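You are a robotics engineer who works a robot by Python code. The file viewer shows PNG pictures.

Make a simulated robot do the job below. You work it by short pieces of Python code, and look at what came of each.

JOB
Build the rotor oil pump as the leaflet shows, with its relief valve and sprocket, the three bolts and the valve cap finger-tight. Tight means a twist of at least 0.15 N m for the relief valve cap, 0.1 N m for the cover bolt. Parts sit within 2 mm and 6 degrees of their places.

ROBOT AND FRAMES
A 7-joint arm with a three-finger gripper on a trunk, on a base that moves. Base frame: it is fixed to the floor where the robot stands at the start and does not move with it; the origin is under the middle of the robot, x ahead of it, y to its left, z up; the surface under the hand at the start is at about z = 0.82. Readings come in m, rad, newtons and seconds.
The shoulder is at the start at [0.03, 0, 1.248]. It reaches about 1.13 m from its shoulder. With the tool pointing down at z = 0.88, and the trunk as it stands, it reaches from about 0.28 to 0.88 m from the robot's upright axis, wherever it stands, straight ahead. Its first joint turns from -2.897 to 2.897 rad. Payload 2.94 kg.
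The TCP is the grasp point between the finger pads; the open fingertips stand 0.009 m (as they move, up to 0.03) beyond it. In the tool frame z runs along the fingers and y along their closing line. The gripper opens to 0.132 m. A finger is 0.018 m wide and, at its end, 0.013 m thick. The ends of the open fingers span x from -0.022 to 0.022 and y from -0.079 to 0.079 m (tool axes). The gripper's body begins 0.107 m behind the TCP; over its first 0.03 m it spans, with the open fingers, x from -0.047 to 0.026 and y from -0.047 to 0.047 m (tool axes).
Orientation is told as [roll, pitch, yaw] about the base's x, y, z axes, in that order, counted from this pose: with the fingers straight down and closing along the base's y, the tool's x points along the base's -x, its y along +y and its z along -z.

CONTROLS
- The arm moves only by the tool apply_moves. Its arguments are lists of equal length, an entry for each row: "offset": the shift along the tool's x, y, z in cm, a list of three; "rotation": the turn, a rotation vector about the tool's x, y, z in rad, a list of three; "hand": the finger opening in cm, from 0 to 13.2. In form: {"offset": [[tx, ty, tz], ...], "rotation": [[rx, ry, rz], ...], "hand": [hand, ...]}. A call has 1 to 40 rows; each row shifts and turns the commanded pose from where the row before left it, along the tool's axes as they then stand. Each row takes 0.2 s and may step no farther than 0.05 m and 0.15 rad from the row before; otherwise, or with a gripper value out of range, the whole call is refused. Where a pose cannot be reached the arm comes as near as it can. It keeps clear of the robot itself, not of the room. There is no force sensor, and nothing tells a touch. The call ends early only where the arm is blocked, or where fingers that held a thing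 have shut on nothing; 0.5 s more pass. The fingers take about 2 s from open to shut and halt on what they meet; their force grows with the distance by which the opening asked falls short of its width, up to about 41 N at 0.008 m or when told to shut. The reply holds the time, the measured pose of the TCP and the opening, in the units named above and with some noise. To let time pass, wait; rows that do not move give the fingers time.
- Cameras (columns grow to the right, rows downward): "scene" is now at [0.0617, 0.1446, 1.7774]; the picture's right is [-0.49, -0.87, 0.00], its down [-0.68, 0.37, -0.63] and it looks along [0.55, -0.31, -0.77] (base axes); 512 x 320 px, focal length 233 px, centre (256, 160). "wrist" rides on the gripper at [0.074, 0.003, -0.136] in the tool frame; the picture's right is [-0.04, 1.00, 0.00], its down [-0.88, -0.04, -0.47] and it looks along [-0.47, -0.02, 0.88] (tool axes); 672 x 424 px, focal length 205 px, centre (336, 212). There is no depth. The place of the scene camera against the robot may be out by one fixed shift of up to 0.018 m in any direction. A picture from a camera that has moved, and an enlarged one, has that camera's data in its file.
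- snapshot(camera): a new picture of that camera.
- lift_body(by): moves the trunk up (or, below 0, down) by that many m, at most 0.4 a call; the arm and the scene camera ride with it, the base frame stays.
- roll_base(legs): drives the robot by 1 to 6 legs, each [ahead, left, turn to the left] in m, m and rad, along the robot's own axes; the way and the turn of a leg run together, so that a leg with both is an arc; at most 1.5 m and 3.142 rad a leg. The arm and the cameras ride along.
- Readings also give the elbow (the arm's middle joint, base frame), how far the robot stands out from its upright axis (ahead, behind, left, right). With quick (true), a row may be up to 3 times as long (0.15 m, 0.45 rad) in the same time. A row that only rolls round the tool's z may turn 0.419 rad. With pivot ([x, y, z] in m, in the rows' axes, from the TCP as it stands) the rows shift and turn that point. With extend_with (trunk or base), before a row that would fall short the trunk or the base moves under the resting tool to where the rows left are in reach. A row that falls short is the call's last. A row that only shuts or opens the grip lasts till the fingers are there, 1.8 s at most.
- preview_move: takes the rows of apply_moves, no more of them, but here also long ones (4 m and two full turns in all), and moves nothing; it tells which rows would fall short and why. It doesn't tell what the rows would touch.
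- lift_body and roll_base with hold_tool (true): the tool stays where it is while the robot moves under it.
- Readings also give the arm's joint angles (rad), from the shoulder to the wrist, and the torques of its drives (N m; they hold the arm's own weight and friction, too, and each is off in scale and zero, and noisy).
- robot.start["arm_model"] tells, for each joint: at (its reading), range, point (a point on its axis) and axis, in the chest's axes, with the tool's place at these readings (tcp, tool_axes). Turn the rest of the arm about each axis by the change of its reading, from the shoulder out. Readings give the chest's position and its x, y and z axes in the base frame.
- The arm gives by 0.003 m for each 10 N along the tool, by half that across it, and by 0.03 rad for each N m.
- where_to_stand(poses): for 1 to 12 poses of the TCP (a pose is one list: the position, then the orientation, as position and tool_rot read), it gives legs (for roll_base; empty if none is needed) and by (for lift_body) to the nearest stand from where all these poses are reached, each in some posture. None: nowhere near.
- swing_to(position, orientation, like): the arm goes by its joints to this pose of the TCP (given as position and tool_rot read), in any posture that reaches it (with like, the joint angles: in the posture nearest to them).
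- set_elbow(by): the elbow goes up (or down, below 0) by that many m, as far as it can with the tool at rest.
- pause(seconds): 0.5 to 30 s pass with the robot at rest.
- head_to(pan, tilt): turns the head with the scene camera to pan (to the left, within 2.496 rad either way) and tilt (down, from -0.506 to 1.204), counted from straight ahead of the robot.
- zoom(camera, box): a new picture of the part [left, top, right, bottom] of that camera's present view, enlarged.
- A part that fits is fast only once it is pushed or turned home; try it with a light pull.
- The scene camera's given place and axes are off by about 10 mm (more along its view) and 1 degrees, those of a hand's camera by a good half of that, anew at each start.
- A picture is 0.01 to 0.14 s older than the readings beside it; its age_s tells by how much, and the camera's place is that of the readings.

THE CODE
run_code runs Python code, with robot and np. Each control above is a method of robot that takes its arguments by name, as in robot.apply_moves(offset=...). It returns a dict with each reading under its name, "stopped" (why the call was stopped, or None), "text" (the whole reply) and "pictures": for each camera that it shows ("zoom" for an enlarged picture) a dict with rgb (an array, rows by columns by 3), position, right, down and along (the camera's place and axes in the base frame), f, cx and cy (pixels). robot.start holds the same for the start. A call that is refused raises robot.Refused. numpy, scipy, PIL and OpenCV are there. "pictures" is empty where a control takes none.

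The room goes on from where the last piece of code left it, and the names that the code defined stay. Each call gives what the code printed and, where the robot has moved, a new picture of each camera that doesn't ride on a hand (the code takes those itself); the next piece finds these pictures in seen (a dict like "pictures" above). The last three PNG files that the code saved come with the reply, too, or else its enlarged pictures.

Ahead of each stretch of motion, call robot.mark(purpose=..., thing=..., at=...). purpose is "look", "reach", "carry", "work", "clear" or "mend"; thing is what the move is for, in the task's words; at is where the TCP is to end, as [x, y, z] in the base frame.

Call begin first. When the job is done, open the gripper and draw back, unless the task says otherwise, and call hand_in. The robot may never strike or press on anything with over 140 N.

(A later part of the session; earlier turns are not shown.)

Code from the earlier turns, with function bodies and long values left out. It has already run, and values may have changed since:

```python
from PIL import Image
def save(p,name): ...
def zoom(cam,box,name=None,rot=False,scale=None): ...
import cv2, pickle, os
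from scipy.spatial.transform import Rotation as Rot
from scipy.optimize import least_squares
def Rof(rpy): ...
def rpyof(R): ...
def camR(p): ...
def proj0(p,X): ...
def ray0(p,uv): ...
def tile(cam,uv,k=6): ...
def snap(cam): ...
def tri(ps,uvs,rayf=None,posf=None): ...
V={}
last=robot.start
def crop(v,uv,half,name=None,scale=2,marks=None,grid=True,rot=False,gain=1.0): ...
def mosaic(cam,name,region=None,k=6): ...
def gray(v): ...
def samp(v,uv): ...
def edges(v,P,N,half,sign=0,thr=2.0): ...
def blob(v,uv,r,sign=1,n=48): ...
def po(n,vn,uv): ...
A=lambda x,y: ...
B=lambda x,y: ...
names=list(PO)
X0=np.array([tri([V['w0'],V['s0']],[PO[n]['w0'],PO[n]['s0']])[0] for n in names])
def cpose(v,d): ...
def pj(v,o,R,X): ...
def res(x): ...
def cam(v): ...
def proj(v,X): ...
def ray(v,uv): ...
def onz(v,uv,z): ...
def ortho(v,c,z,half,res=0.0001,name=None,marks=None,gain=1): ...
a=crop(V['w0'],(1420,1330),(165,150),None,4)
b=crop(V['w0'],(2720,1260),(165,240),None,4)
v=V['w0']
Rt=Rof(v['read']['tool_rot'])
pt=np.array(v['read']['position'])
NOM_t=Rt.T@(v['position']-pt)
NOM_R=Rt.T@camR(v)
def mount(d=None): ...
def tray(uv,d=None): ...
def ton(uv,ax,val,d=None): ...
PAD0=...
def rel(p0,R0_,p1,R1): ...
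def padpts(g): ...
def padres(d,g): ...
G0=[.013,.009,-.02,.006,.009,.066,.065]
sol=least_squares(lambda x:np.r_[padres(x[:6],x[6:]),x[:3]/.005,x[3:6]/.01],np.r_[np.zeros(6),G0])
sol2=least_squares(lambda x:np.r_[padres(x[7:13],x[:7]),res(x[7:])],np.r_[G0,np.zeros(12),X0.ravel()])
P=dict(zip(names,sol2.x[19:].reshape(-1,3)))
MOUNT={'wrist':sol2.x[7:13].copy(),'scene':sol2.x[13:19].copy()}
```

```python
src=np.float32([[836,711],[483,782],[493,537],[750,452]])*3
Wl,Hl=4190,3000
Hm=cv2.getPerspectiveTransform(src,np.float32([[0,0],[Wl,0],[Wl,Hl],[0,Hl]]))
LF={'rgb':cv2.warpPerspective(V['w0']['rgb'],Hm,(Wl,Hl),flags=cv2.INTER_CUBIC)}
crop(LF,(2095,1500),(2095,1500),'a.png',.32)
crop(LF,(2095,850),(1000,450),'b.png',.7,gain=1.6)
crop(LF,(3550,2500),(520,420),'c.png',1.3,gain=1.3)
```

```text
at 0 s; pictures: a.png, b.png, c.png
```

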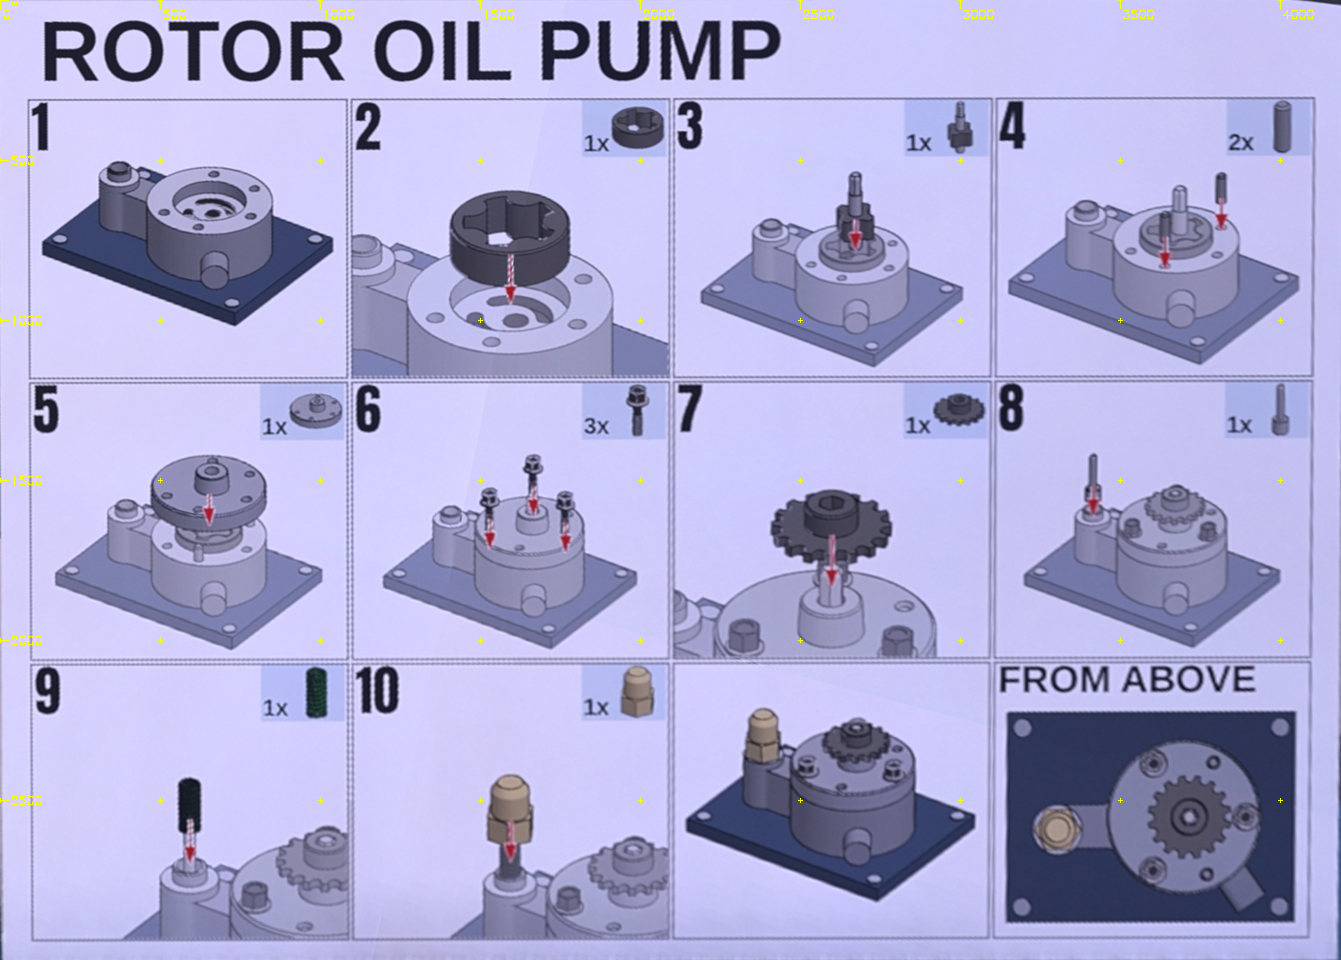

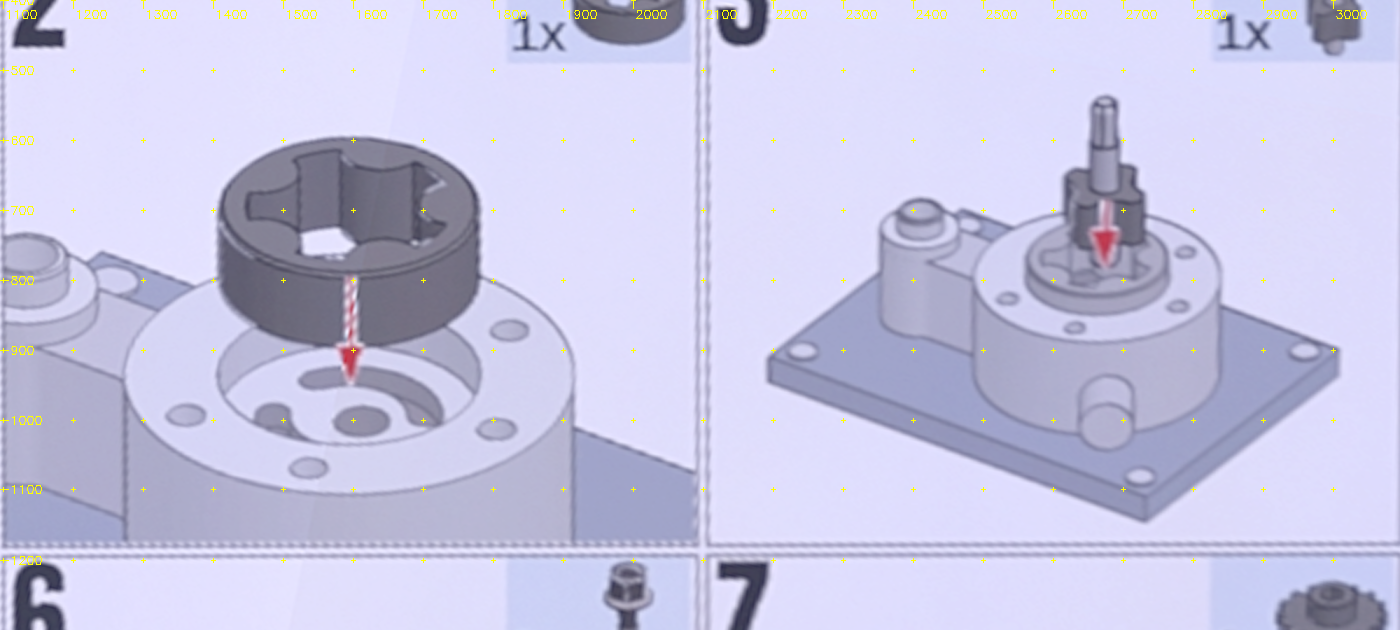

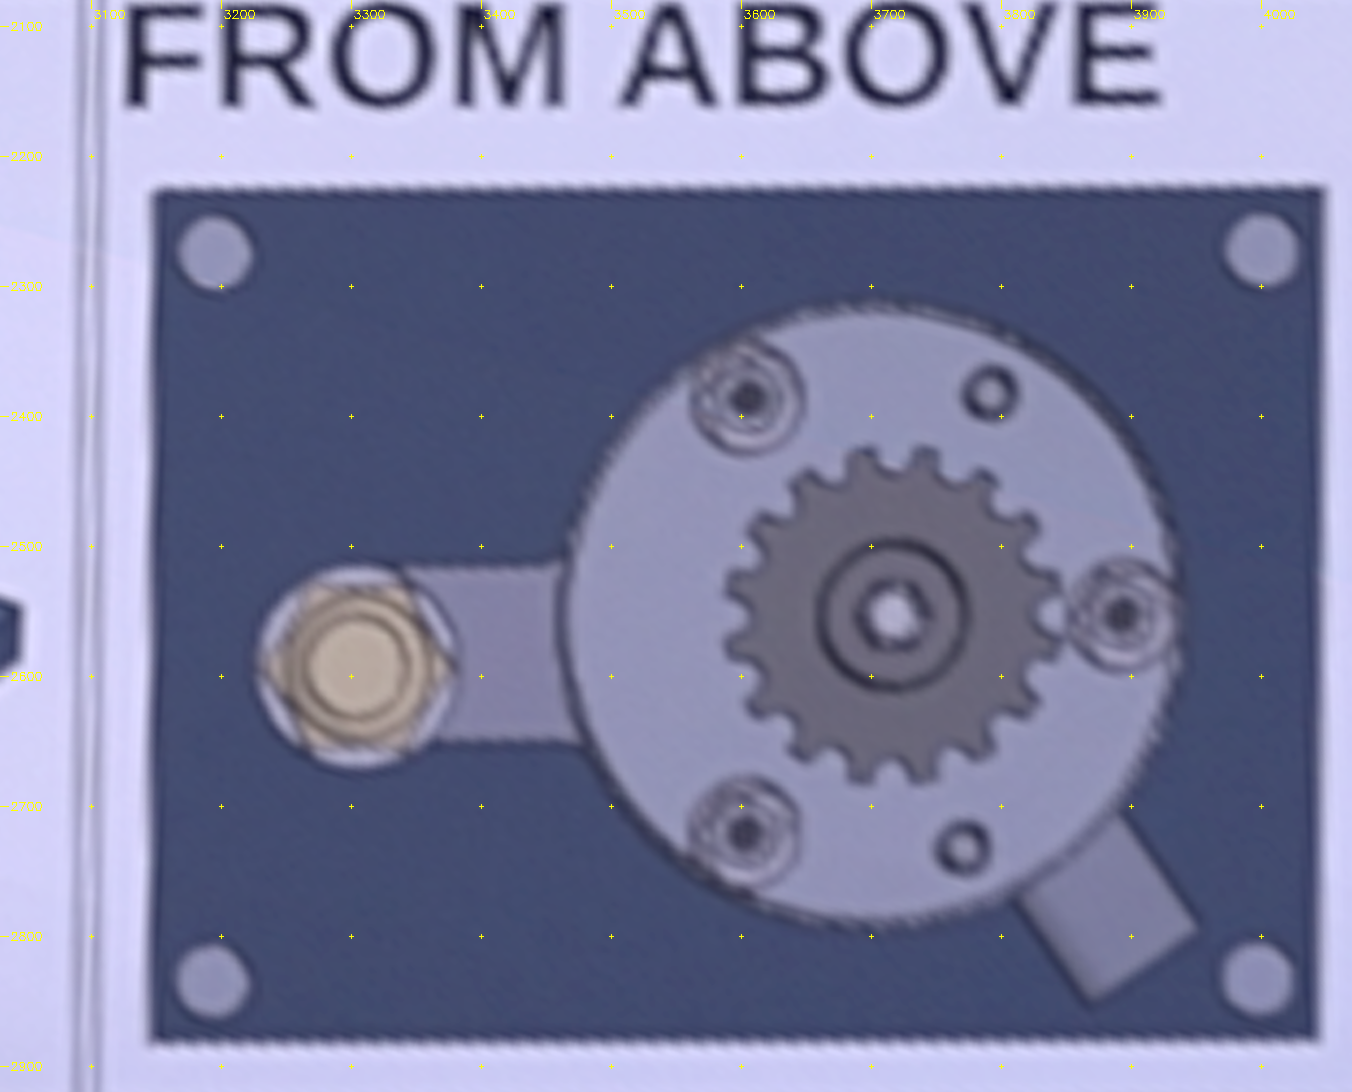

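```python
a=ortho(V['s0'],(.669,.3112),.836,.04,.00015,gain=1.5); b=ortho(V['s0'],(.80,.32),.836,.06,.000225); c=ortho(V['w0'],(.53,.193),.8703,.06,.000225); d=ortho(V['w0'],(.7227,-.017),.849,.04,.00015)
Image.fromarray(np.vstack([np.hstack([a,b]),np.hstack([c,d])])).save('a.png')
def fitc(Pts,r=None,c0=None):
    c0=Pts[:,:2].mean(0) if c0 is None else np.array(c0[:2])
    if r is None: s=least_squares(lambda x:np.linalg.norm(Pts[:,:2]-x[:2],axis=1)-x[2],np.r_[c0,np.linalg.norm(Pts[:,:2]-c0,axis=1).mean()],loss='cauchy',f_scale=1.5e-4,x_scale=1e-3,gtol=1e-15,xtol=1e-12,ftol=1e-12); x=s.x
    else: s=least_squares(lambda x:np.linalg.norm(Pts[:,:2]-x,axis=1)-r,c0,loss='cauchy',f_scale=1.5e-4,x_scale=1e-3,gtol=1e-15,xtol=1e-12,ftol=1e-12); x=np.r_[s.x,r]
    return x,s.fun
def circ(c,z,r,n=90,arc=(0,360)):
    a=np.radians(np.linspace(arc[0],arc[1],n,endpoint=False)); return np.stack([c[0]+r*np.cos(a),c[1]+r*np.sin(a),np.full(n,z)],1)
def circle(v,c,z,r,halves=(8,3,2),sign=0,fixr=False,arc=(0,360),n=90,thr=2.):
    x=np.r_[c[:2],r]
    for h in halves:
        Pp=proj(v,circ(x,z,x[2],n,arc)); T=proj(v,circ(x,z,x[2],n,(arc[0]+.1,arc[1]+.1)))-Pp; N=np.stack([T[:,1],-T[:,0]],1); N/=np.linalg.norm(N,axis=1,keepdims=True)
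        N*=np.sign(((proj(v,circ(x,z,x[2]*1.01,n,arc))-Pp)*N).sum(1))[:,None]
        E,ok=edges(v,Pp,N,h,sign,thr); E=E[ok]
        if len(E)<6: return None
        x,e=fitc(onz(v,E,z),r if fixr else None,x)
    pix=np.linalg.norm(cam(v)[0]-[x[0],x[1],z])/v['f']
    g=np.abs(e)<max(.8*pix,1e-4)
    return dict(c=np.r_[x[:2],z],r=x[2],E=E[g],frac=g.sum()/n,rms=e[g].std())
def sh(n,c): print(n,None if c is None else (np.round(c['c']*1000,2),'d=%.2f frac %.2f rms %.3f'%(c['r']*2000,c['frac'],c['rms']*1000)))
sh('top',circle(V['w0'],(.5304,.1933),.8703,.05)); sh('pocket',circle(V['w0'],(.5304,.1933),.8703,.029)); sh('outer',circle(V['s0'],(.669,.3112),.836,.029,(3,2,1.5)))
for n in ['h0','h1','h2','h3','h4','valve']: sh(n,circle(V['w0'],P[n],P[n][2],.004 if n!='valve' else .0075))
```

```text
top (array([530.4 , 193.33, 870.3 ]), 'd=100.89 frac 1.00 rms 0.089')
pocket (array([530.43, 193.31, 870.3 ]), 'd=58.71 frac 1.00 rms 0.069')
outer (array([668.7 , 311.18, 836.  ]), 'd=57.49 frac 0.91 rms 0.253')
h0 (array([491.01, 201.51, 870.45]), 'd=8.22 frac 1.00 rms 0.016')
h1 (array([499.84, 167.25, 870.35]), 'd=8.04 frac 1.00 rms 0.019')
h2 (array([543.16, 155.06, 870.26]), 'd=8.16 frac 1.00 rms 0.019')
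h3 (array([570.08, 186.52, 870.25]), 'd=7.97 frac 1.00 rms 0.025')
h4 (array([557.13, 223.4 , 870.33]), 'd=8.14 frac 1.00 rms 0.029')
valve (array([496.69, 269.03, 877.07]), 'd=14.13 frac 1.00 rms 0.034')
at 0 s; pictures: a.png
```

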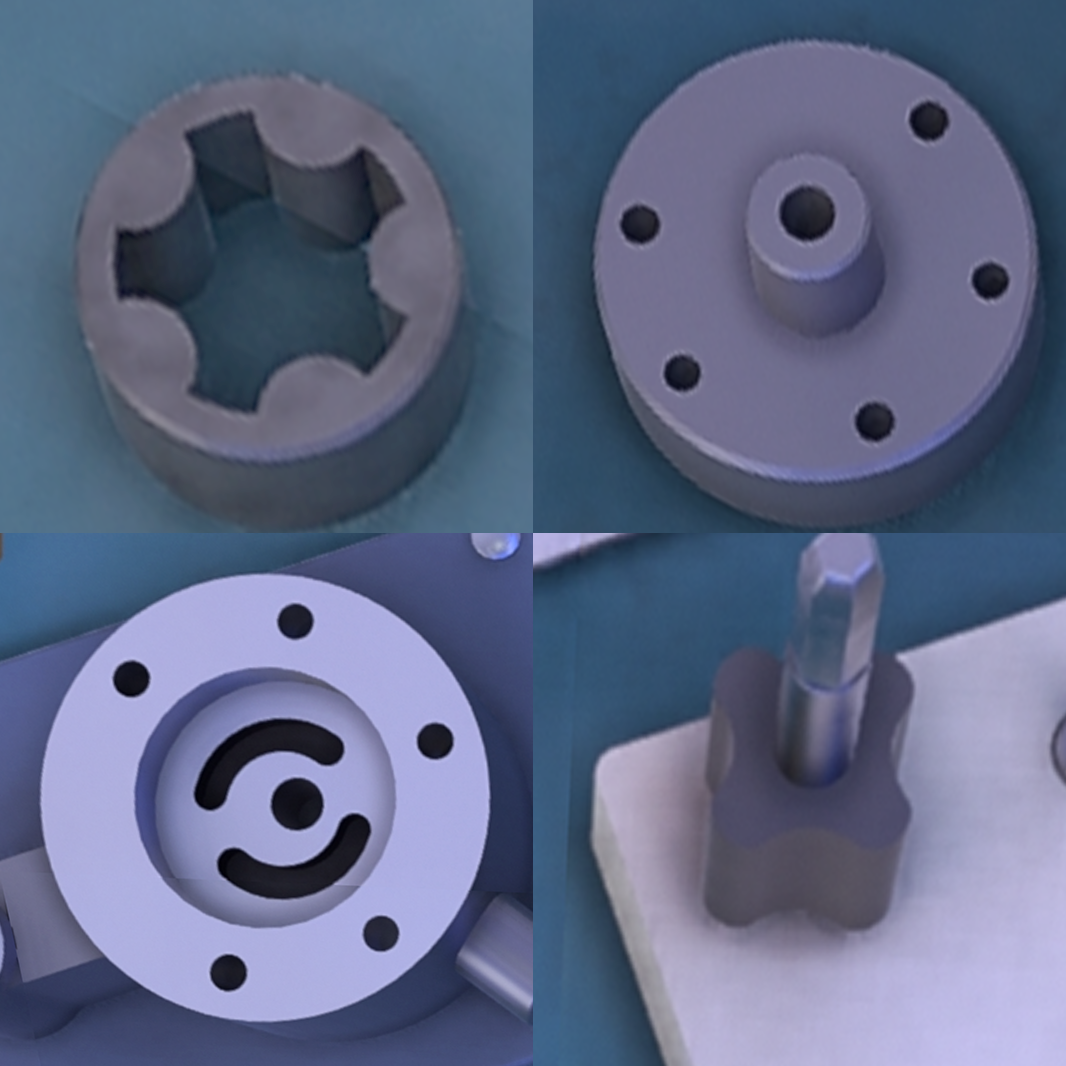

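```python
cmd={'p':np.array(robot.start['position']),'R':Rof(robot.start['tool_rot']),'h':13.2}
LOG=[]
def send(poses,hands,**kw):
    global last
    p,R=cmd['p'],cmd['R']; O=[];Q=[]
    for p1,R1 in poses:
        o,r=rel(p,R,p1,R1); O.append(o);Q.append(r); p,R=np.array(p1,float),R1
    r=robot.apply_moves(offset=O,rotation=Q,hand=[float(h) for h in hands],**kw)
    cmd.update(p=p,R=R,h=hands[-1]); last=r
    LOG.append(dict(p=p.copy(),R=R.copy(),h=hands[-1],r={k:x for k,x in r.items() if k!='pictures'}))
    return r
def state():
    r=last; print('t',r['clock'],'stopped',r['stopped'],'pos',r['position'],'err mm',(np.array(r['position'])-cmd['p'])*1000,'rot',r['tool_rot'],'cmd',rpyof(cmd['R']),'w',r['width'],'\n  q',r['joint angles'],'tau',r['joint torques'],'chest',r['chest position'])
def plan(pts,yaw=None,R=None,vmax=.22,T=None,rspan=(0,1),wmax=.7):
    pts=np.vstack([cmd['p'],np.array(pts,float).reshape(-1,3)])
    R1=R if R is not None else (cmd['R'] if yaw is None else Rof([0,0,np.radians(yaw)]))
    path=[pts[0]]
    for i in range(1,len(pts)-1):
        a,b,c=pts[i-1:i+2]; la,lc=np.linalg.norm(a-b),np.linalg.norm(c-b); rr=min(la/2,lc/2,.05)
        s,e=b+(a-b)*rr/la,b+(c-b)*rr/lc
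        path+=[(1-t)**2*s+2*t*(1-t)*b+t*t*e for t in np.linspace(0,1,12)]
    path=np.array(path+[pts[-1]]); L=np.r_[0,np.cumsum(np.linalg.norm(np.diff(path,axis=0),axis=1)+1e-12)]
    rv=Rot.from_matrix(cmd['R'].T@R1).as_rotvec()
    T=T or max(L[-1]/vmax*1.5,.6); n=int(np.ceil(T/.2-1e-9))
    while True:
        u=np.arange(1,n+1)/n; s=3*u**2-2*u**3
        a=np.clip((s-rspan[0])/(rspan[1]-rspan[0]),0,1)
        if np.diff(np.r_[0,a]).max()*np.linalg.norm(rv)<=wmax*.2 and np.diff(np.r_[0,s]).max()*L[-1]<.049: break
        n+=1
    return [(np.array([np.interp(si*L[-1],L,path[:,k]) for k in range(3)]),cmd['R']@Rot.from_rotvec(rv*ai).as_matrix()) for si,ai in zip(s,a)],s
def go(pts,yaw=None,hand=None,hand_at=0,quiet=False,**kw):
    poses,s=plan(pts,yaw,**kw); assert len(poses)<=40,len(poses)
    hs=[cmd['h'] if (hand is None or si<hand_at) else hand for si in s]
    r=send(poses,hs)
    if not quiet or r['stopped']: state()
    return r
def grip(h):
    r=send([(cmd['p'],cmd['R'])],[h]); state(); return r
def view(name,cam_='wrist',region=None):
    v=mosaic(cam_,name,region); v['cmd']=(cmd['p'].copy(),cmd['R'].copy()); return v
robot.mark(purpose='reach',thing='outer rotor',at=[.669,.311,.853])
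go([.60,.195,1.045],yaw=-9,hand=8.0)
print(last['text'])
v=view('w1'); crop(v,(2016,1272),(2016,1272),'a.png',1/3)
Rt=Rof(last['tool_rot']); print(Rt.T@(v['position']-last['position']),(Rt.T@camR(v)).T)
```

```text
t 2.8 stopped None pos [0.5986, 0.1943, 1.0474] err mm [-1.4 -0.7  2.4] rot [0.0, 0.001, -0.159] cmd [ 0.      0.     -0.1571] w 0.0804 
  q [-0.328, 0.426, 0.323, 1.618, 0.002, 0.768, 0.487] tau [-0.49, -26.6, -15.07, -9.07, 0.09, 0.18, 0.16] chest [0.0054, 0.003, 1.2476]
clock: 2.8
position: [0.5986, 0.1943, 1.0474]
tool_rot: [0.0, 0.001, -0.159]
width: 0.0804
joint angles: [-0.328, 0.426, 0.323, 1.618, 0.002, 0.768, 0.487]
joint torques: [-0.49, -26.6, -15.07, -9.07, 0.09, 0.18, 0.16]
elbow: [0.2916, 0.0895, 1.5851]
joints allow a turn about the tool's z of: [2.443, -3.491]
trunk travel left (down, up): [-0.311, 0.229]
robot x, y, heading: [0.0019, -0.0003, -0.003]
stands out: [0.661, 0.27, 0.277, 0.27]
chest position: [0.0054, 0.003, 1.2476]
chest axes: [[1.0, 0.0, -0.0048], [0.0, 1.0, -0.0023], [0.0048, 0.0023, 1.0]]
head pan, tilt: [-0.508, 0.88]
[ 0.0749  0.0033 -0.1364] [[-0.0435  0.9991  0.0008]
 [-0.8792 -0.0379 -0.4749]
 [-0.4745 -0.0214  0.88  ]]
at 3 s; pictures: scene, a.png
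```

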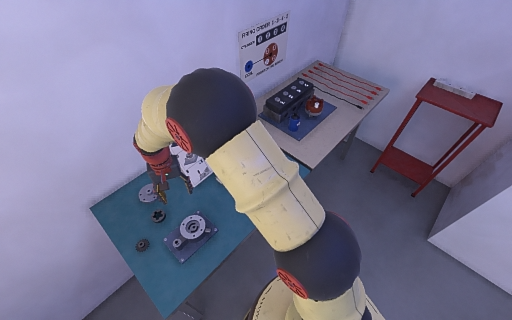

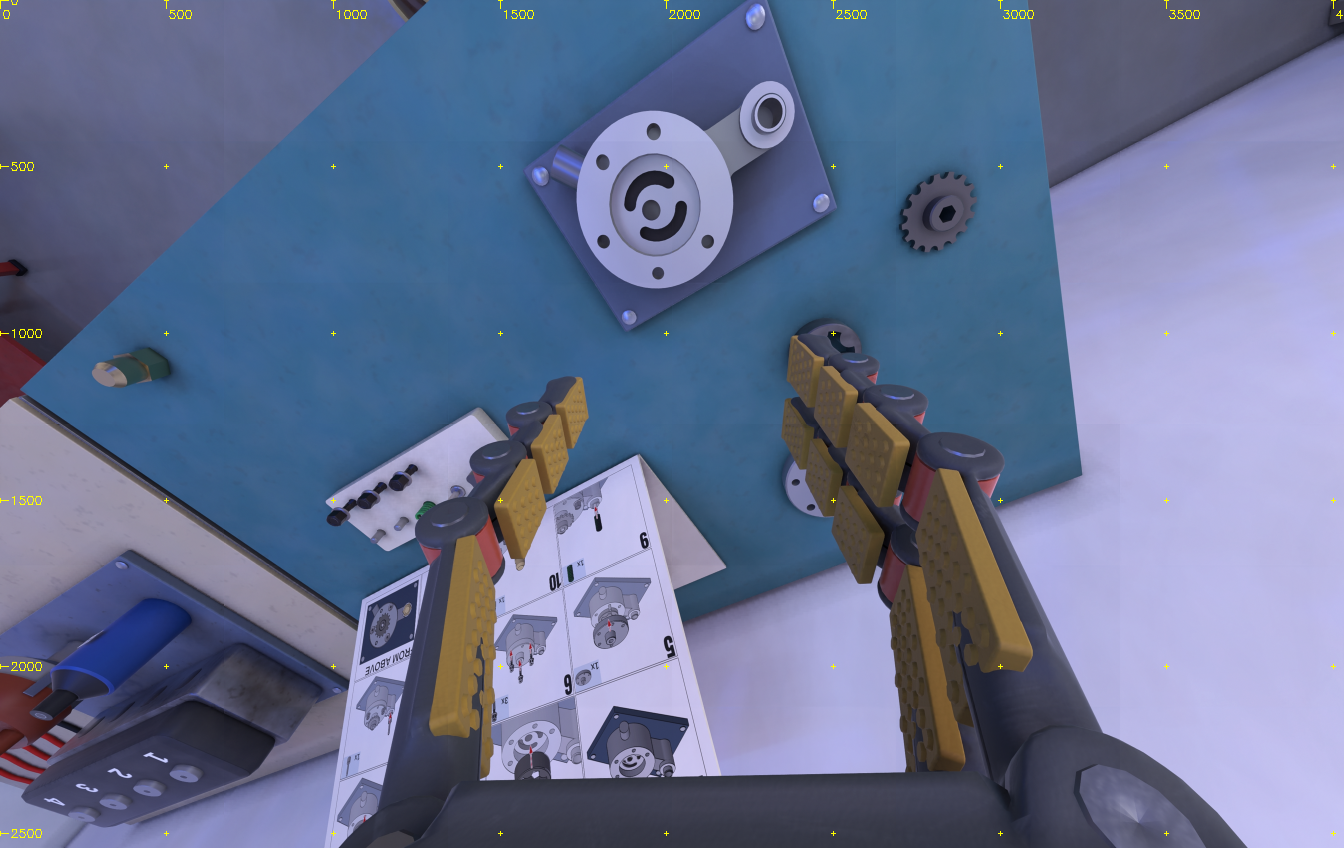

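```python
go([.669,.311,.93],yaw=-15)
v=view('w2'); crop(v,(2016,1272),(2016,1272),'a.png',1/3)
Rt=Rof(last['tool_rot']); print(Rt.T@(v['position']-last['position']),(Rt.T@camR(v)).T)
r=robot.preview_move(offset=[[0,0,0]],rotation=[[0,0,0]],hand=[8]); print({k:x for k,x in r.items() if k!='pictures'})
print([snap('wrist')['position'] for i in range(2)],v['position'])
s=view('s2','scene',(90,100,320,290)); crop(s,(1250,1150),(600,480),'b.png',1)
```

```text
t 4.9 stopped None pos [0.6703, 0.3103, 0.9331] err mm [ 1.3 -0.7  3.1] rot [0.0, 0.0, -0.268] cmd [ 0.      0.     -0.2618] w 0.0804 
  q [-0.45, 0.812, 0.283, 1.253, 0.0, 0.785, 0.716] tau [-0.76, -34.98, -16.59, -9.2, 0.2, 0.07, 0.14] chest [0.0074, 0.0042, 1.246]
[ 0.0723  0.0026 -0.1357] [[-0.0413  0.9991 -0.0009]
 [-0.8785 -0.0367 -0.4763]
 [-0.476  -0.0189  0.8793]]
{'stopped': None, 'text': 'every row is in reach', 'every row is in reach': ''}
[array([0.6013, 0.3319, 1.0688]), array([0.6013, 0.3319, 1.0688])] [0.6013 0.3319 1.0688]
at 5 s; pictures: scene, a.png, b.png
```

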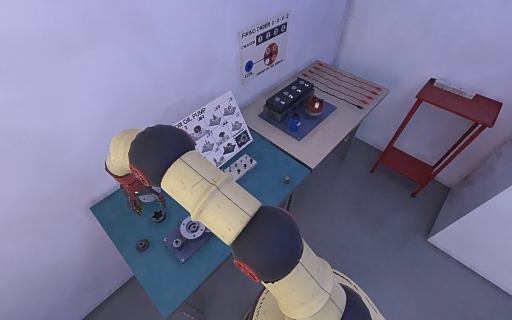

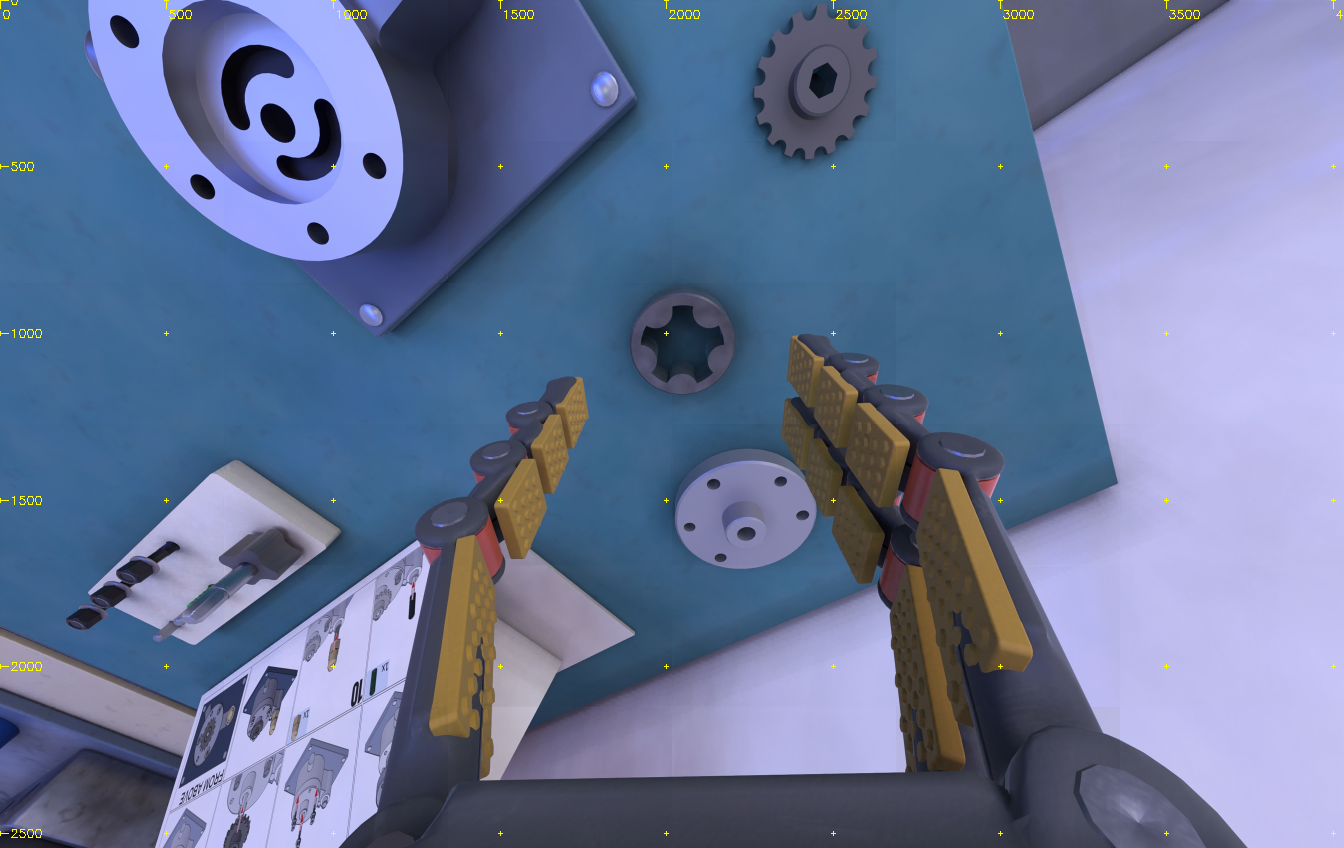

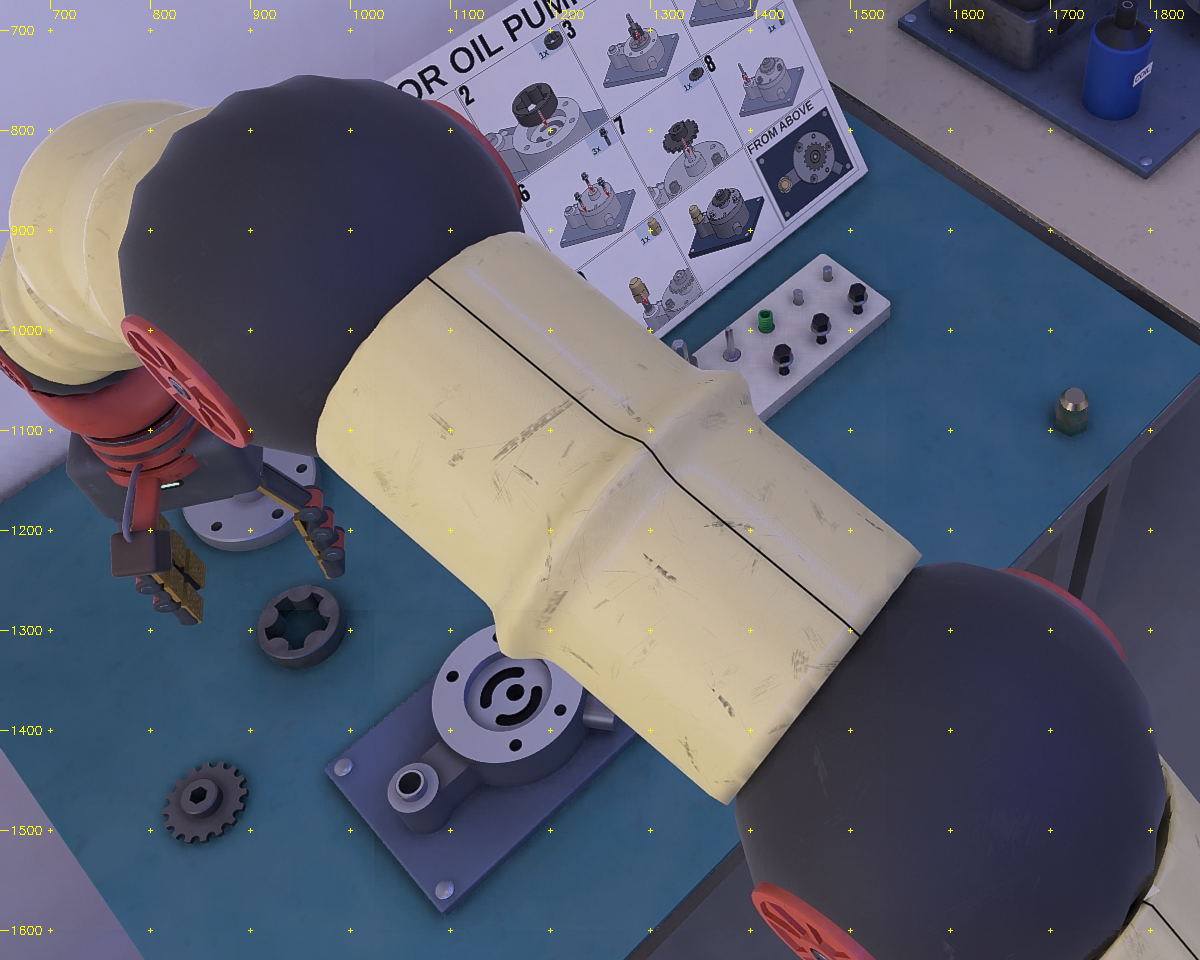

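```python
import scipy.sparse as sp
from scipy.optimize._numdiff import approx_derivative, group_columns
LM={}
for n in ['h0','h1','h2','h3','h4','valve']: LM[n]=dict(X=P[n].copy(),kind='c',r=.0041 if n!='valve' else .007,sign=1,obs={},sig=.15,on=True)
LM['top']=dict(X=np.array([.5304,.1933,.8703]),kind='c',r=.0504,sign=-1,obs={},sig=.3,on=True)
nL=np.cross(P['L1']-P['L0'],P['L2']-P['L0']); nL/=np.linalg.norm(nL); nL*=np.sign(nL[2])
def onplane(v,uv,X,n):
    o,_=cam(v); d=ray(v,uv); return o+d*(((X-o)@n)/(d@n))[...,None]
def addpatch(name,vn,uv,X,n,size,sig,grp,blur=1.):
    LM[name]=dict(X=onplane(V[vn],np.array(uv,float),X,n),kind='p',n=np.array(n,float),size=size,ref=vn,obs={vn:np.array(uv,float)},sig=sig,grp=grp,blur=blur,on=True)
g=cv2.cvtColor(V['w0']['rgb'],cv2.COLOR_RGB2GRAY)
m=np.zeros(g.shape,np.uint8); cv2.fillPoly(m,[src.astype(np.int32)],255); m=cv2.erode(m,np.ones((50,50)))
for i,c in enumerate(cv2.goodFeaturesToTrack(g,70,.01,60,mask=m,blockSize=15)[:,0]): addpatch('l%d'%i,'w0',c+.5,P['L0'],nL,.011,.3,'leaf')
UP=np.array([0,0,1.])
m=np.zeros(g.shape,np.uint8); rgb=V['w0']['rgb'].astype(int); m[(rgb[...,1]-rgb[...,0]>28)&(rgb[...,2]>95)]=255; m=cv2.erode(m,np.ones((110,110)))
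gf=g.astype(np.float32); bp=cv2.GaussianBlur(gf,(0,0),2.5)-cv2.GaussianBlur(gf,(0,0),10)
for i,c in enumerate(cv2.goodFeaturesToTrack(bp,70,.01,60,mask=m,blockSize=31)[:,0]): addpatch('t%d'%i,'w0',c+.5,np.array([0,0,.816]),UP,.016,.8,'table',2.5)
for n in ['r0','r1','r2','r3']: LM[n]=dict(X=P[n].copy(),kind='c',r=.006,sign=-1,obs={},sig=1.,on=True)
def inview(v,X,mg=30):
    o,R=cam(v)
    if ((np.asarray(X)-o)@R)[2]<.03: return False
    u=proj(v,X); return mg<u[0]<v['rgb'].shape[1]-mg and mg<u[1]<v['rgb'].shape[0]-mg
def patch(v,X,e1,e2,res,N,blur):
    g_=np.arange(-N,N+1)*res; uv=proj(v,X+g_[None,:,None]*e1+g_[:,None,None]*e2)
    if uv.min()<3 or uv[...,0].max()>v['rgb'].shape[1]-4 or uv[...,1].max()>v['rgb'].shape[0]-4: return None
    I=np.log(samp(v,uv).mean(-1)+10).astype(np.float32); return cv2.GaussianBlur(I,(0,0),blur*1.5)-cv2.GaussianBlur(I,(0,0),blur*5)
def trackp(v,l,search,thr=.8):
    n=l['n']; e1=np.cross(n,[0,1,0.]); e1/=np.linalg.norm(e1); e2=np.cross(n,e1); res=l['size']/40; S=int(search/res)+2
    X=onplane(V[l['ref']],l['obs'][l['ref']],l['X'],n)
    o=cam(v)[0]
    if (o-X)@n/np.linalg.norm(o-X)<.25: return None
    a=patch(V[l['ref']],X,e1,e2,res,48,l['blur']); b=patch(v,X,e1,e2,res,48+S,l['blur'])
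    if a is None or b is None: return None
    C=cv2.matchTemplate(b[8:-8,8:-8],a[8:-8,8:-8],cv2.TM_CCOEFF_NORMED); j,i=np.unravel_index(C.argmax(),C.shape)
    if C[j,i]<thr or min(i,j)==0 or max(i,j)==2*S: return None
    dx=.5*(C[j,i-1]-C[j,i+1])/(C[j,i-1]-2*C[j,i]+C[j,i+1]); dy=.5*(C[j-1,i]-C[j+1,i])/(C[j-1,i]-2*C[j,i]+C[j+1,i])
    return proj(v,X+(i+dx-S)*res*e1+(j+dy-S)*res*e2)
def track(vn,search=.003,only=None):
    v=V[vn]; cnt={}
    for n,l in LM.items():
        if (only is not None and n not in only) or not l['on'] or l.get('ref')==vn or l['kind']=='m': continue
        l['obs'].pop(vn,None)
        if not inview(v,l['X']): continue
        uv=None
        if l['kind']=='c':
            pix=np.linalg.norm(cam(v)[0]-l['X'])/v['f']
            try: c=circle(v,l['X'],l['X'][2],l['r'],(max(3,min(search,l['r']*.8)/pix),4,2,2),l['sign'],n=48,thr=4)
            except Exception as e: c=None
            if c and c['frac']>(.85 if l['r']<.02 else .6) and abs(c['r']-l['r'])<max(.0004,.02*l['r']): uv=proj(v,c['c'])
        else: uv=trackp(v,l,search)
        if uv is not None: l['obs'][vn]=uv; k=l.get('grp',n); cnt[k]=cnt.get(k,0)+1
    return cnt
for vn in V: print(vn,track(vn,.008))
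```

```text
w0 {'h0': 1, 'h1': 1, 'h2': 1, 'h3': 1, 'h4': 1, 'valve': 1, 'top': 1, 'r0': 1, 'r1': 1, 'r2': 1, 'r3': 1}
s0 {'h0': 1, 'h1': 1, 'h2': 1, 'h3': 1, 'h4': 1, 'valve': 1, 'top': 1, 'leaf': 30, 'table': 46, 'r0': 1, 'r1': 1, 'r2': 1, 'r3': 1}
w1 {'h0': 1, 'h1': 1, 'h2': 1, 'h3': 1, 'h4': 1, 'valve': 1, 'top': 1, 'leaf': 29, 'table': 41, 'r0': 1, 'r1': 1, 'r2': 1, 'r3': 1}
w2 {'h3': 1, 'h4': 1, 'leaf': 20, 'table': 14, 'r2': 1}
s2 {'h0': 1, 'h1': 1, 'h4': 1, 'valve': 1, 'top': 1, 'leaf': 49, 'table': 19, 'r0': 1, 'r3': 1}
at 5 s; pictures: none, as the robot has not moved
```

```python
GP=np.array(sol2.x[:7]); INTR=np.zeros(8)
def BA(intr=False,verbose=True,sp_=.0006,sr_=.0012,pads=True,vns=None):
    global GP,INTR
    vns=vns or [n for n in V if sum(n in l['obs'] for l in LM.values())>=4]
    lns=[n for n,l in LM.items() if sum(vn in l['obs'] for vn in vns)>=2]
    ob=[(i,j,*LM[ln]['obs'][vn],LM[ln]['sig']) for i,vn in enumerate(vns) for j,ln in enumerate(lns) if vn in LM[ln]['obs']]; ob=np.array(ob); I=ob[:,0].astype(int); J=ob[:,1].astype(int)
    nv,nl=len(vns),len(lns); isw=np.array([V[n]['cam']=='wrist' for n in vns]); ci=np.where(isw,0,1)
    O0=np.array([V[n]['position'] for n in vns]); RR=np.array([camR(V[n]) for n in vns]); F=np.array([[V[n]['f'],V[n]['cx'],V[n]['cy']] for n in vns])
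    ng=27
    def unpack(x):
        m=x[:12].reshape(2,6)[ci]; d=x[ng:ng+6*nv].reshape(nv,6)
        O=O0+np.einsum('nij,nj->ni',RR,m[:,:3])+d[:,:3]; R=Rot.from_rotvec(d[:,3:]).as_matrix()@RR@Rot.from_rotvec(m[:,3:]).as_matrix()
        return O,R,d,x[ng+6*nv:].reshape(nl,3)
    def robs(x):
        O,R,d,X=unpack(x); c=np.einsum('ni,nij->nj',X[J]-O[I],R[I]); q=c[:,:2]/c[:,2:]; k=x[12:20].reshape(2,4)[ci[I]]
        q=q*(1+k[:,:1]+k[:,1:2]*(q**2).sum(1,keepdims=True))+k[:,2:]
        return (q*F[I,:1]+F[I,1:]-ob[:,2:4])/ob[:,4:]
    groups=[[j for j,n in enumerate(lns) if LM[n].get('grp')=='table'],[j for j,n in enumerate(lns) if n in('h0','h1','h2','h3','h4','top')]]
    def rpri(x):
        O,R,d,X=unpack(x)
        r=[x[:3]/[.005,.005,.01],x[3:6]/.01,x[6:9]/.015,x[9:12]/.017,x[12:20]/(.02 if intr else 1e-6),(d/np.r_[[sp_]*3,[sr_]*3]).ravel(),padres(x[:6],x[20:27])*(1 if pads else 1e-3)]
        for g_,s_ in zip(groups,(.00005,.00003)): r.append((X[g_,2]-X[g_,2].mean())/s_)
        return np.concatenate(r)
    x=np.r_[MOUNT['wrist'],MOUNT['scene'],np.zeros(8),GP,np.concatenate([V[n].get('d',np.zeros(6)) for n in vns]),np.concatenate([LM[n]['X'] for n in lns])]; nx=len(x); no=len(ob); rows=np.arange(2*no)
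    for it in range(12):
        e=robs(x); w=1/np.sqrt(1+(e**2).sum(1)/(4+400*.3**it)); Rr=[];Cc=[];Vv=[]; h=1e-7
        def col(idx,cols):
            y=x.copy(); y[idx]+=h; Rr.append(rows); Cc.append(np.repeat(cols,2)); Vv.append((((robs(y)-e)/h)*w[:,None]).ravel())
        for k in range(20): col(k,np.full(no,k))
        for k in range(6): col(ng+6*np.arange(nv)+k,ng+6*I+k)
        for k in range(3): col(ng+6*nv+3*np.arange(nl)+k,ng+6*nv+3*J+k)
        Jo=sp.csr_matrix((np.concatenate(Vv),(np.concatenate(Rr),np.concatenate(Cc))),shape=(2*no,nx)); rp=rpri(x)
        if it in(0,6): Jp=sp.csr_matrix(np.array([(rpri(x+h*np.eye(1,nx,k)[0])-rp)/h for k in range(nx)]).T)
        H=(Jo.T@Jo+Jp.T@Jp).toarray()+np.eye(nx)*1.; x=x-np.linalg.solve(H,Jo.T@(e*w[:,None]).ravel()+Jp.T@rp)
    O,R,d,X=unpack(x); e=robs(x); en=np.linalg.norm(e,axis=1); sd=np.sqrt(np.diag(np.linalg.inv(H)))
    if verbose:
        print('mount w',x[:6]*1e3,'sd',sd[:6]*1e3,'\n s',x[6:12]*1e3,'\n intr',x[12:20],sd[12:20],'\n pad',x[20:27]*1e3,'cost',(padres(x[:6],x[20:27])**2).sum(),'med',np.median(en))
        for i,n in enumerate(vns):
            if verbose>1 or i>=nv-6: print(n,(I==i).sum(),'d',np.round(d[i]*1e3,2),'med %.2f'%np.median(en[I==i]))
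        print('table z',X[groups[0],2].mean(),'top z',X[groups[1],2].mean())
    if not intr:
        MOUNT['wrist']=x[:6].copy(); MOUNT['scene']=x[6:12].copy(); GP=x[20:27].copy()
        for i,n in enumerate(vns): V[n]['pose']=(O[i],R[i]); V[n]['d']=d[i]
        for j,n in enumerate(lns): LM[n]['X']=X[j].copy(); LM[n]['sd']=sd[ng+6*nv+3*j:][:3]
    return x
x=BA(); x=BA(True)
```

```text
mount w [-4.1212 -1.5499 14.0675 -7.2736 -2.0668 -1.2198] sd [0.1701 0.3673 1.079  0.937  0.9496 0.6072] 
 s [-11.4888   0.2133   7.9159  -2.7036  -6.3255  -4.2768] 
 intr [-0. -0. -0. -0.  0.  0. -0.  0.] [0. 0. 0. 0. 0. 0. 0. 0.] 
 pad [ 12.8663   8.8335 -15.738    6.6682   8.4082  66.4305  65.3652] cost 46.32014399457469 med 0.24853684032459636
w0 137 d [-0.11  0.37  0.43  0.63 -0.12 -2.33] med 0.21
s0 87 d [-0.04  0.07 -0.03 -0.02 -0.    0.04] med 0.29
w1 81 d [ 1.02 -0.58  0.05  2.61 -2.29 -2.55] med 0.28
w2 37 d [-0.92  0.2  -0.47 -3.57  1.37  4.58] med 0.34
s2 75 d [ 0.06 -0.06  0.02  0.04  0.01 -0.  ] med 0.18
table z 0.8173746014399198 top z 0.8733866117289778
mount w [-4.2537 -1.4249 14.0245 -6.4393 -1.3013 -1.2619] sd [0.2065 0.3991 1.0831 1.4129 1.1752 0.6141] 
 s [-11.0964   0.0857   6.6729  -4.5206  -7.2407  -4.7403] 
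 intr [-0.0017 -0.0006  0.0007 -0.0023  0.0005  0.0011 -0.0008  0.0026] [0.0034 0.0005 0.0019 0.0017 0.006  0.0031 0.0025 0.0022] 
 pad [ 12.8687   8.8336 -15.7662   6.6553   8.4118  66.4427  65.3913] cost 44.47037836622599 med 0.2604631285348
w0 137 d [-0.27  0.26  0.17  0.37 -0.17 -2.35] med 0.23
s0 87 d [-0.06  0.06 -0.04 -0.   -0.02  0.04] med 0.31
w1 81 d [ 1.03 -0.58  0.08  2.64 -2.28 -2.52] med 0.29
w2 37 d [-0.78  0.32 -0.24 -3.26  1.41  4.66] med 0.29
s2 75 d [ 0.07 -0.05  0.03  0.02  0.03 -0.  ] med 0.18
table z 0.8179433593023842 top z 0.8738630408603285
at 5 s; pictures: none, as the robot has not moved
```

```python
V['w0']['cmd']=(np.array(robot.start['position']),Rof(robot.start['tool_rot']))
for n,l in LM.items():
    if l['kind']=='c':
        c=circle(V['w1'],l['X'],l['X'][2],l['r'],sign=l['sign']); l['r']=c['r']; sh(n,c)
Xl=np.array([l['X'] for l in LM.values() if l.get('grp')=='leaf' and len(l['obs'])>=3 and l['sd'].max()<.005]); u,s_,vt=np.linalg.svd(Xl-Xl.mean(0)); nL=vt[2]*np.sign(vt[2][2]); print(nL,s_,len(Xl))
for l in LM.values():
    if l.get('grp')=='leaf': l['n']=nL; l['X']=onplane(V['w0'],l['obs']['w0'],Xl.mean(0),nL)
    if l.get('grp')=='table': l['X']=onz(V['w0'],l['obs']['w0'],.8174); l['sig']=.5
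for vn in V: print(vn,track(vn,.002))
x=BA(sp_=.001,sr_=.003)
def tool(v):
    o,R=cam(v); mt,mR=mount(); Rt=R@mR.T; return o-Rt@mt,Rt
def terr(v):
    p,R=tool(v); return np.r_[p-v['cmd'][0],Rot.from_matrix(R@v['cmd'][1].T).as_rotvec()]*1000
def rerr(v):
    return np.r_[np.array(v['read']['position'])-v['cmd'][0],Rot.from_matrix(Rof(v['read']['tool_rot'])@v['cmd'][1].T).as_rotvec()]*1000
for n in('w0','w1','w2'): print(n,np.round(terr(V[n]),2),np.round(rerr(V[n]),1))
v=V['w2']; crop(v,(2080,1130),(450,310),'a.png',1.5,gain=1.3)
a=crop(v,(1720,1240),(70,120),None,4); b=crop(v,(2410,1110),(80,120),None,4); c=crop(v,(2400,1300),(70,120),None,4); Image.fromarray(np.hstack([a,b,c])).save('b.png')
```

```text
h0 (array([494.37, 200.08, 873.39]), 'd=8.39 frac 1.00 rms 0.013')
h1 (array([502.98, 166.09, 873.39]), 'd=8.18 frac 1.00 rms 0.012')
h2 (array([546.02, 153.95, 873.38]), 'd=8.33 frac 1.00 rms 0.014')
h3 (array([572.91, 185.15, 873.39]), 'd=8.16 frac 1.00 rms 0.012')
h4 (array([560.14, 221.74, 873.38]), 'd=8.36 frac 1.00 rms 0.012')
valve (array([500.25, 267.27, 879.44]), 'd=14.26 frac 1.00 rms 0.016')
top (array([533.51, 191.92, 873.39]), 'd=100.10 frac 1.00 rms 0.023')
r0 (array([445.6 , 273.6 , 830.44]), 'd=11.77 frac 1.00 rms 0.061')
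r1 (array([497.9 , 114.95, 830.71]), 'd=11.87 frac 0.97 rms 0.073')
r2 (array([608.02, 151.29, 830.68]), 'd=11.91 frac 1.00 rms 0.063')
r3 (array([555.83, 309.94, 830.5 ]), 'd=11.82 frac 1.00 rms 0.044')
[-0.8149 -0.2927  0.5002] [0.7793 0.467  0.0006] 43
w0 {'h0': 1, 'h1': 1, 'h2': 1, 'h3': 1, 'h4': 1, 'valve': 1, 'top': 1, 'r0': 1, 'r1': 1, 'r2': 1, 'r3': 1}
s0 {'h0': 1, 'h1': 1, 'h2': 1, 'h3': 1, 'h4': 1, 'valve': 1, 'top': 1, 'leaf': 30, 'table': 49, 'r0': 1, 'r1': 1, 'r2': 1, 'r3': 1}
w1 {'h0': 1, 'h1': 1, 'h2': 1, 'h3': 1, 'h4': 1, 'valve': 1, 'top': 1, 'leaf': 30, 'table': 44, 'r0': 1, 'r1': 1, 'r2': 1, 'r3': 1}
w2 {'h1': 1, 'h2': 1, 'h3': 1, 'h4': 1, 'top': 1, 'leaf': 21, 'table': 17, 'r2': 1, 'r3': 1}
s2 {'h0': 1, 'h1': 1, 'h4': 1, 'valve': 1, 'top': 1, 'leaf': 49, 'table': 22, 'r0': 1, 'r3': 1}
mount w [-4.1623 -1.276  13.9954 -5.444  -1.8494 -1.3428] sd [0.3007 0.4145 1.0816 1.5878 1.7413 0.622 ] 
 s [-11.9806   0.4523   7.3299  -1.8403  -5.6267  -4.4344] 
 intr [-0. -0.  0. -0. -0.  0. -0. -0.] [0. 0. 0. 0. 0. 0. 0. 0.] 
 pad [ 12.8629   8.8304 -15.7989   6.6429   8.4135  66.4434  65.4038] cost 42.788661537233764 med 0.24088248497519832
w0 141 d [-0.15  0.47  0.62 -0.32 -2.21 -2.75] med 0.22
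s0 90 d [-0.08  0.13 -0.09 -0.02 -0.06  0.1 ] med 0.44
w1 85 d [ 1.04 -0.61  0.05  1.77 -4.51 -2.67] med 0.26
w2 45 d [-0.93  0.11 -0.65 -4.48 -1.04  4.89] med 0.27
s2 78 d [ 0.12 -0.1   0.07  0.1   0.08  0.12] med 0.16
table z 0.817415639254781 top z 0.8734605251043409
w0 [ 0.12  0.24  0.77 -0.32 -2.21 -2.75] [0. 0. 0. 0. 0. 0.]
w1 [-1.08 -0.27  3.22 -0.18 -2.47 -3.09] [-1.4 -0.7  2.4  0.2  1.  -1.9]
w2 [ 2.12 -0.78  2.46 -5.28 -1.81  2.43] [ 1.3 -0.7  3.1 -0.   0.  -6.2]
at 5 s; pictures: a.png, b.png
```

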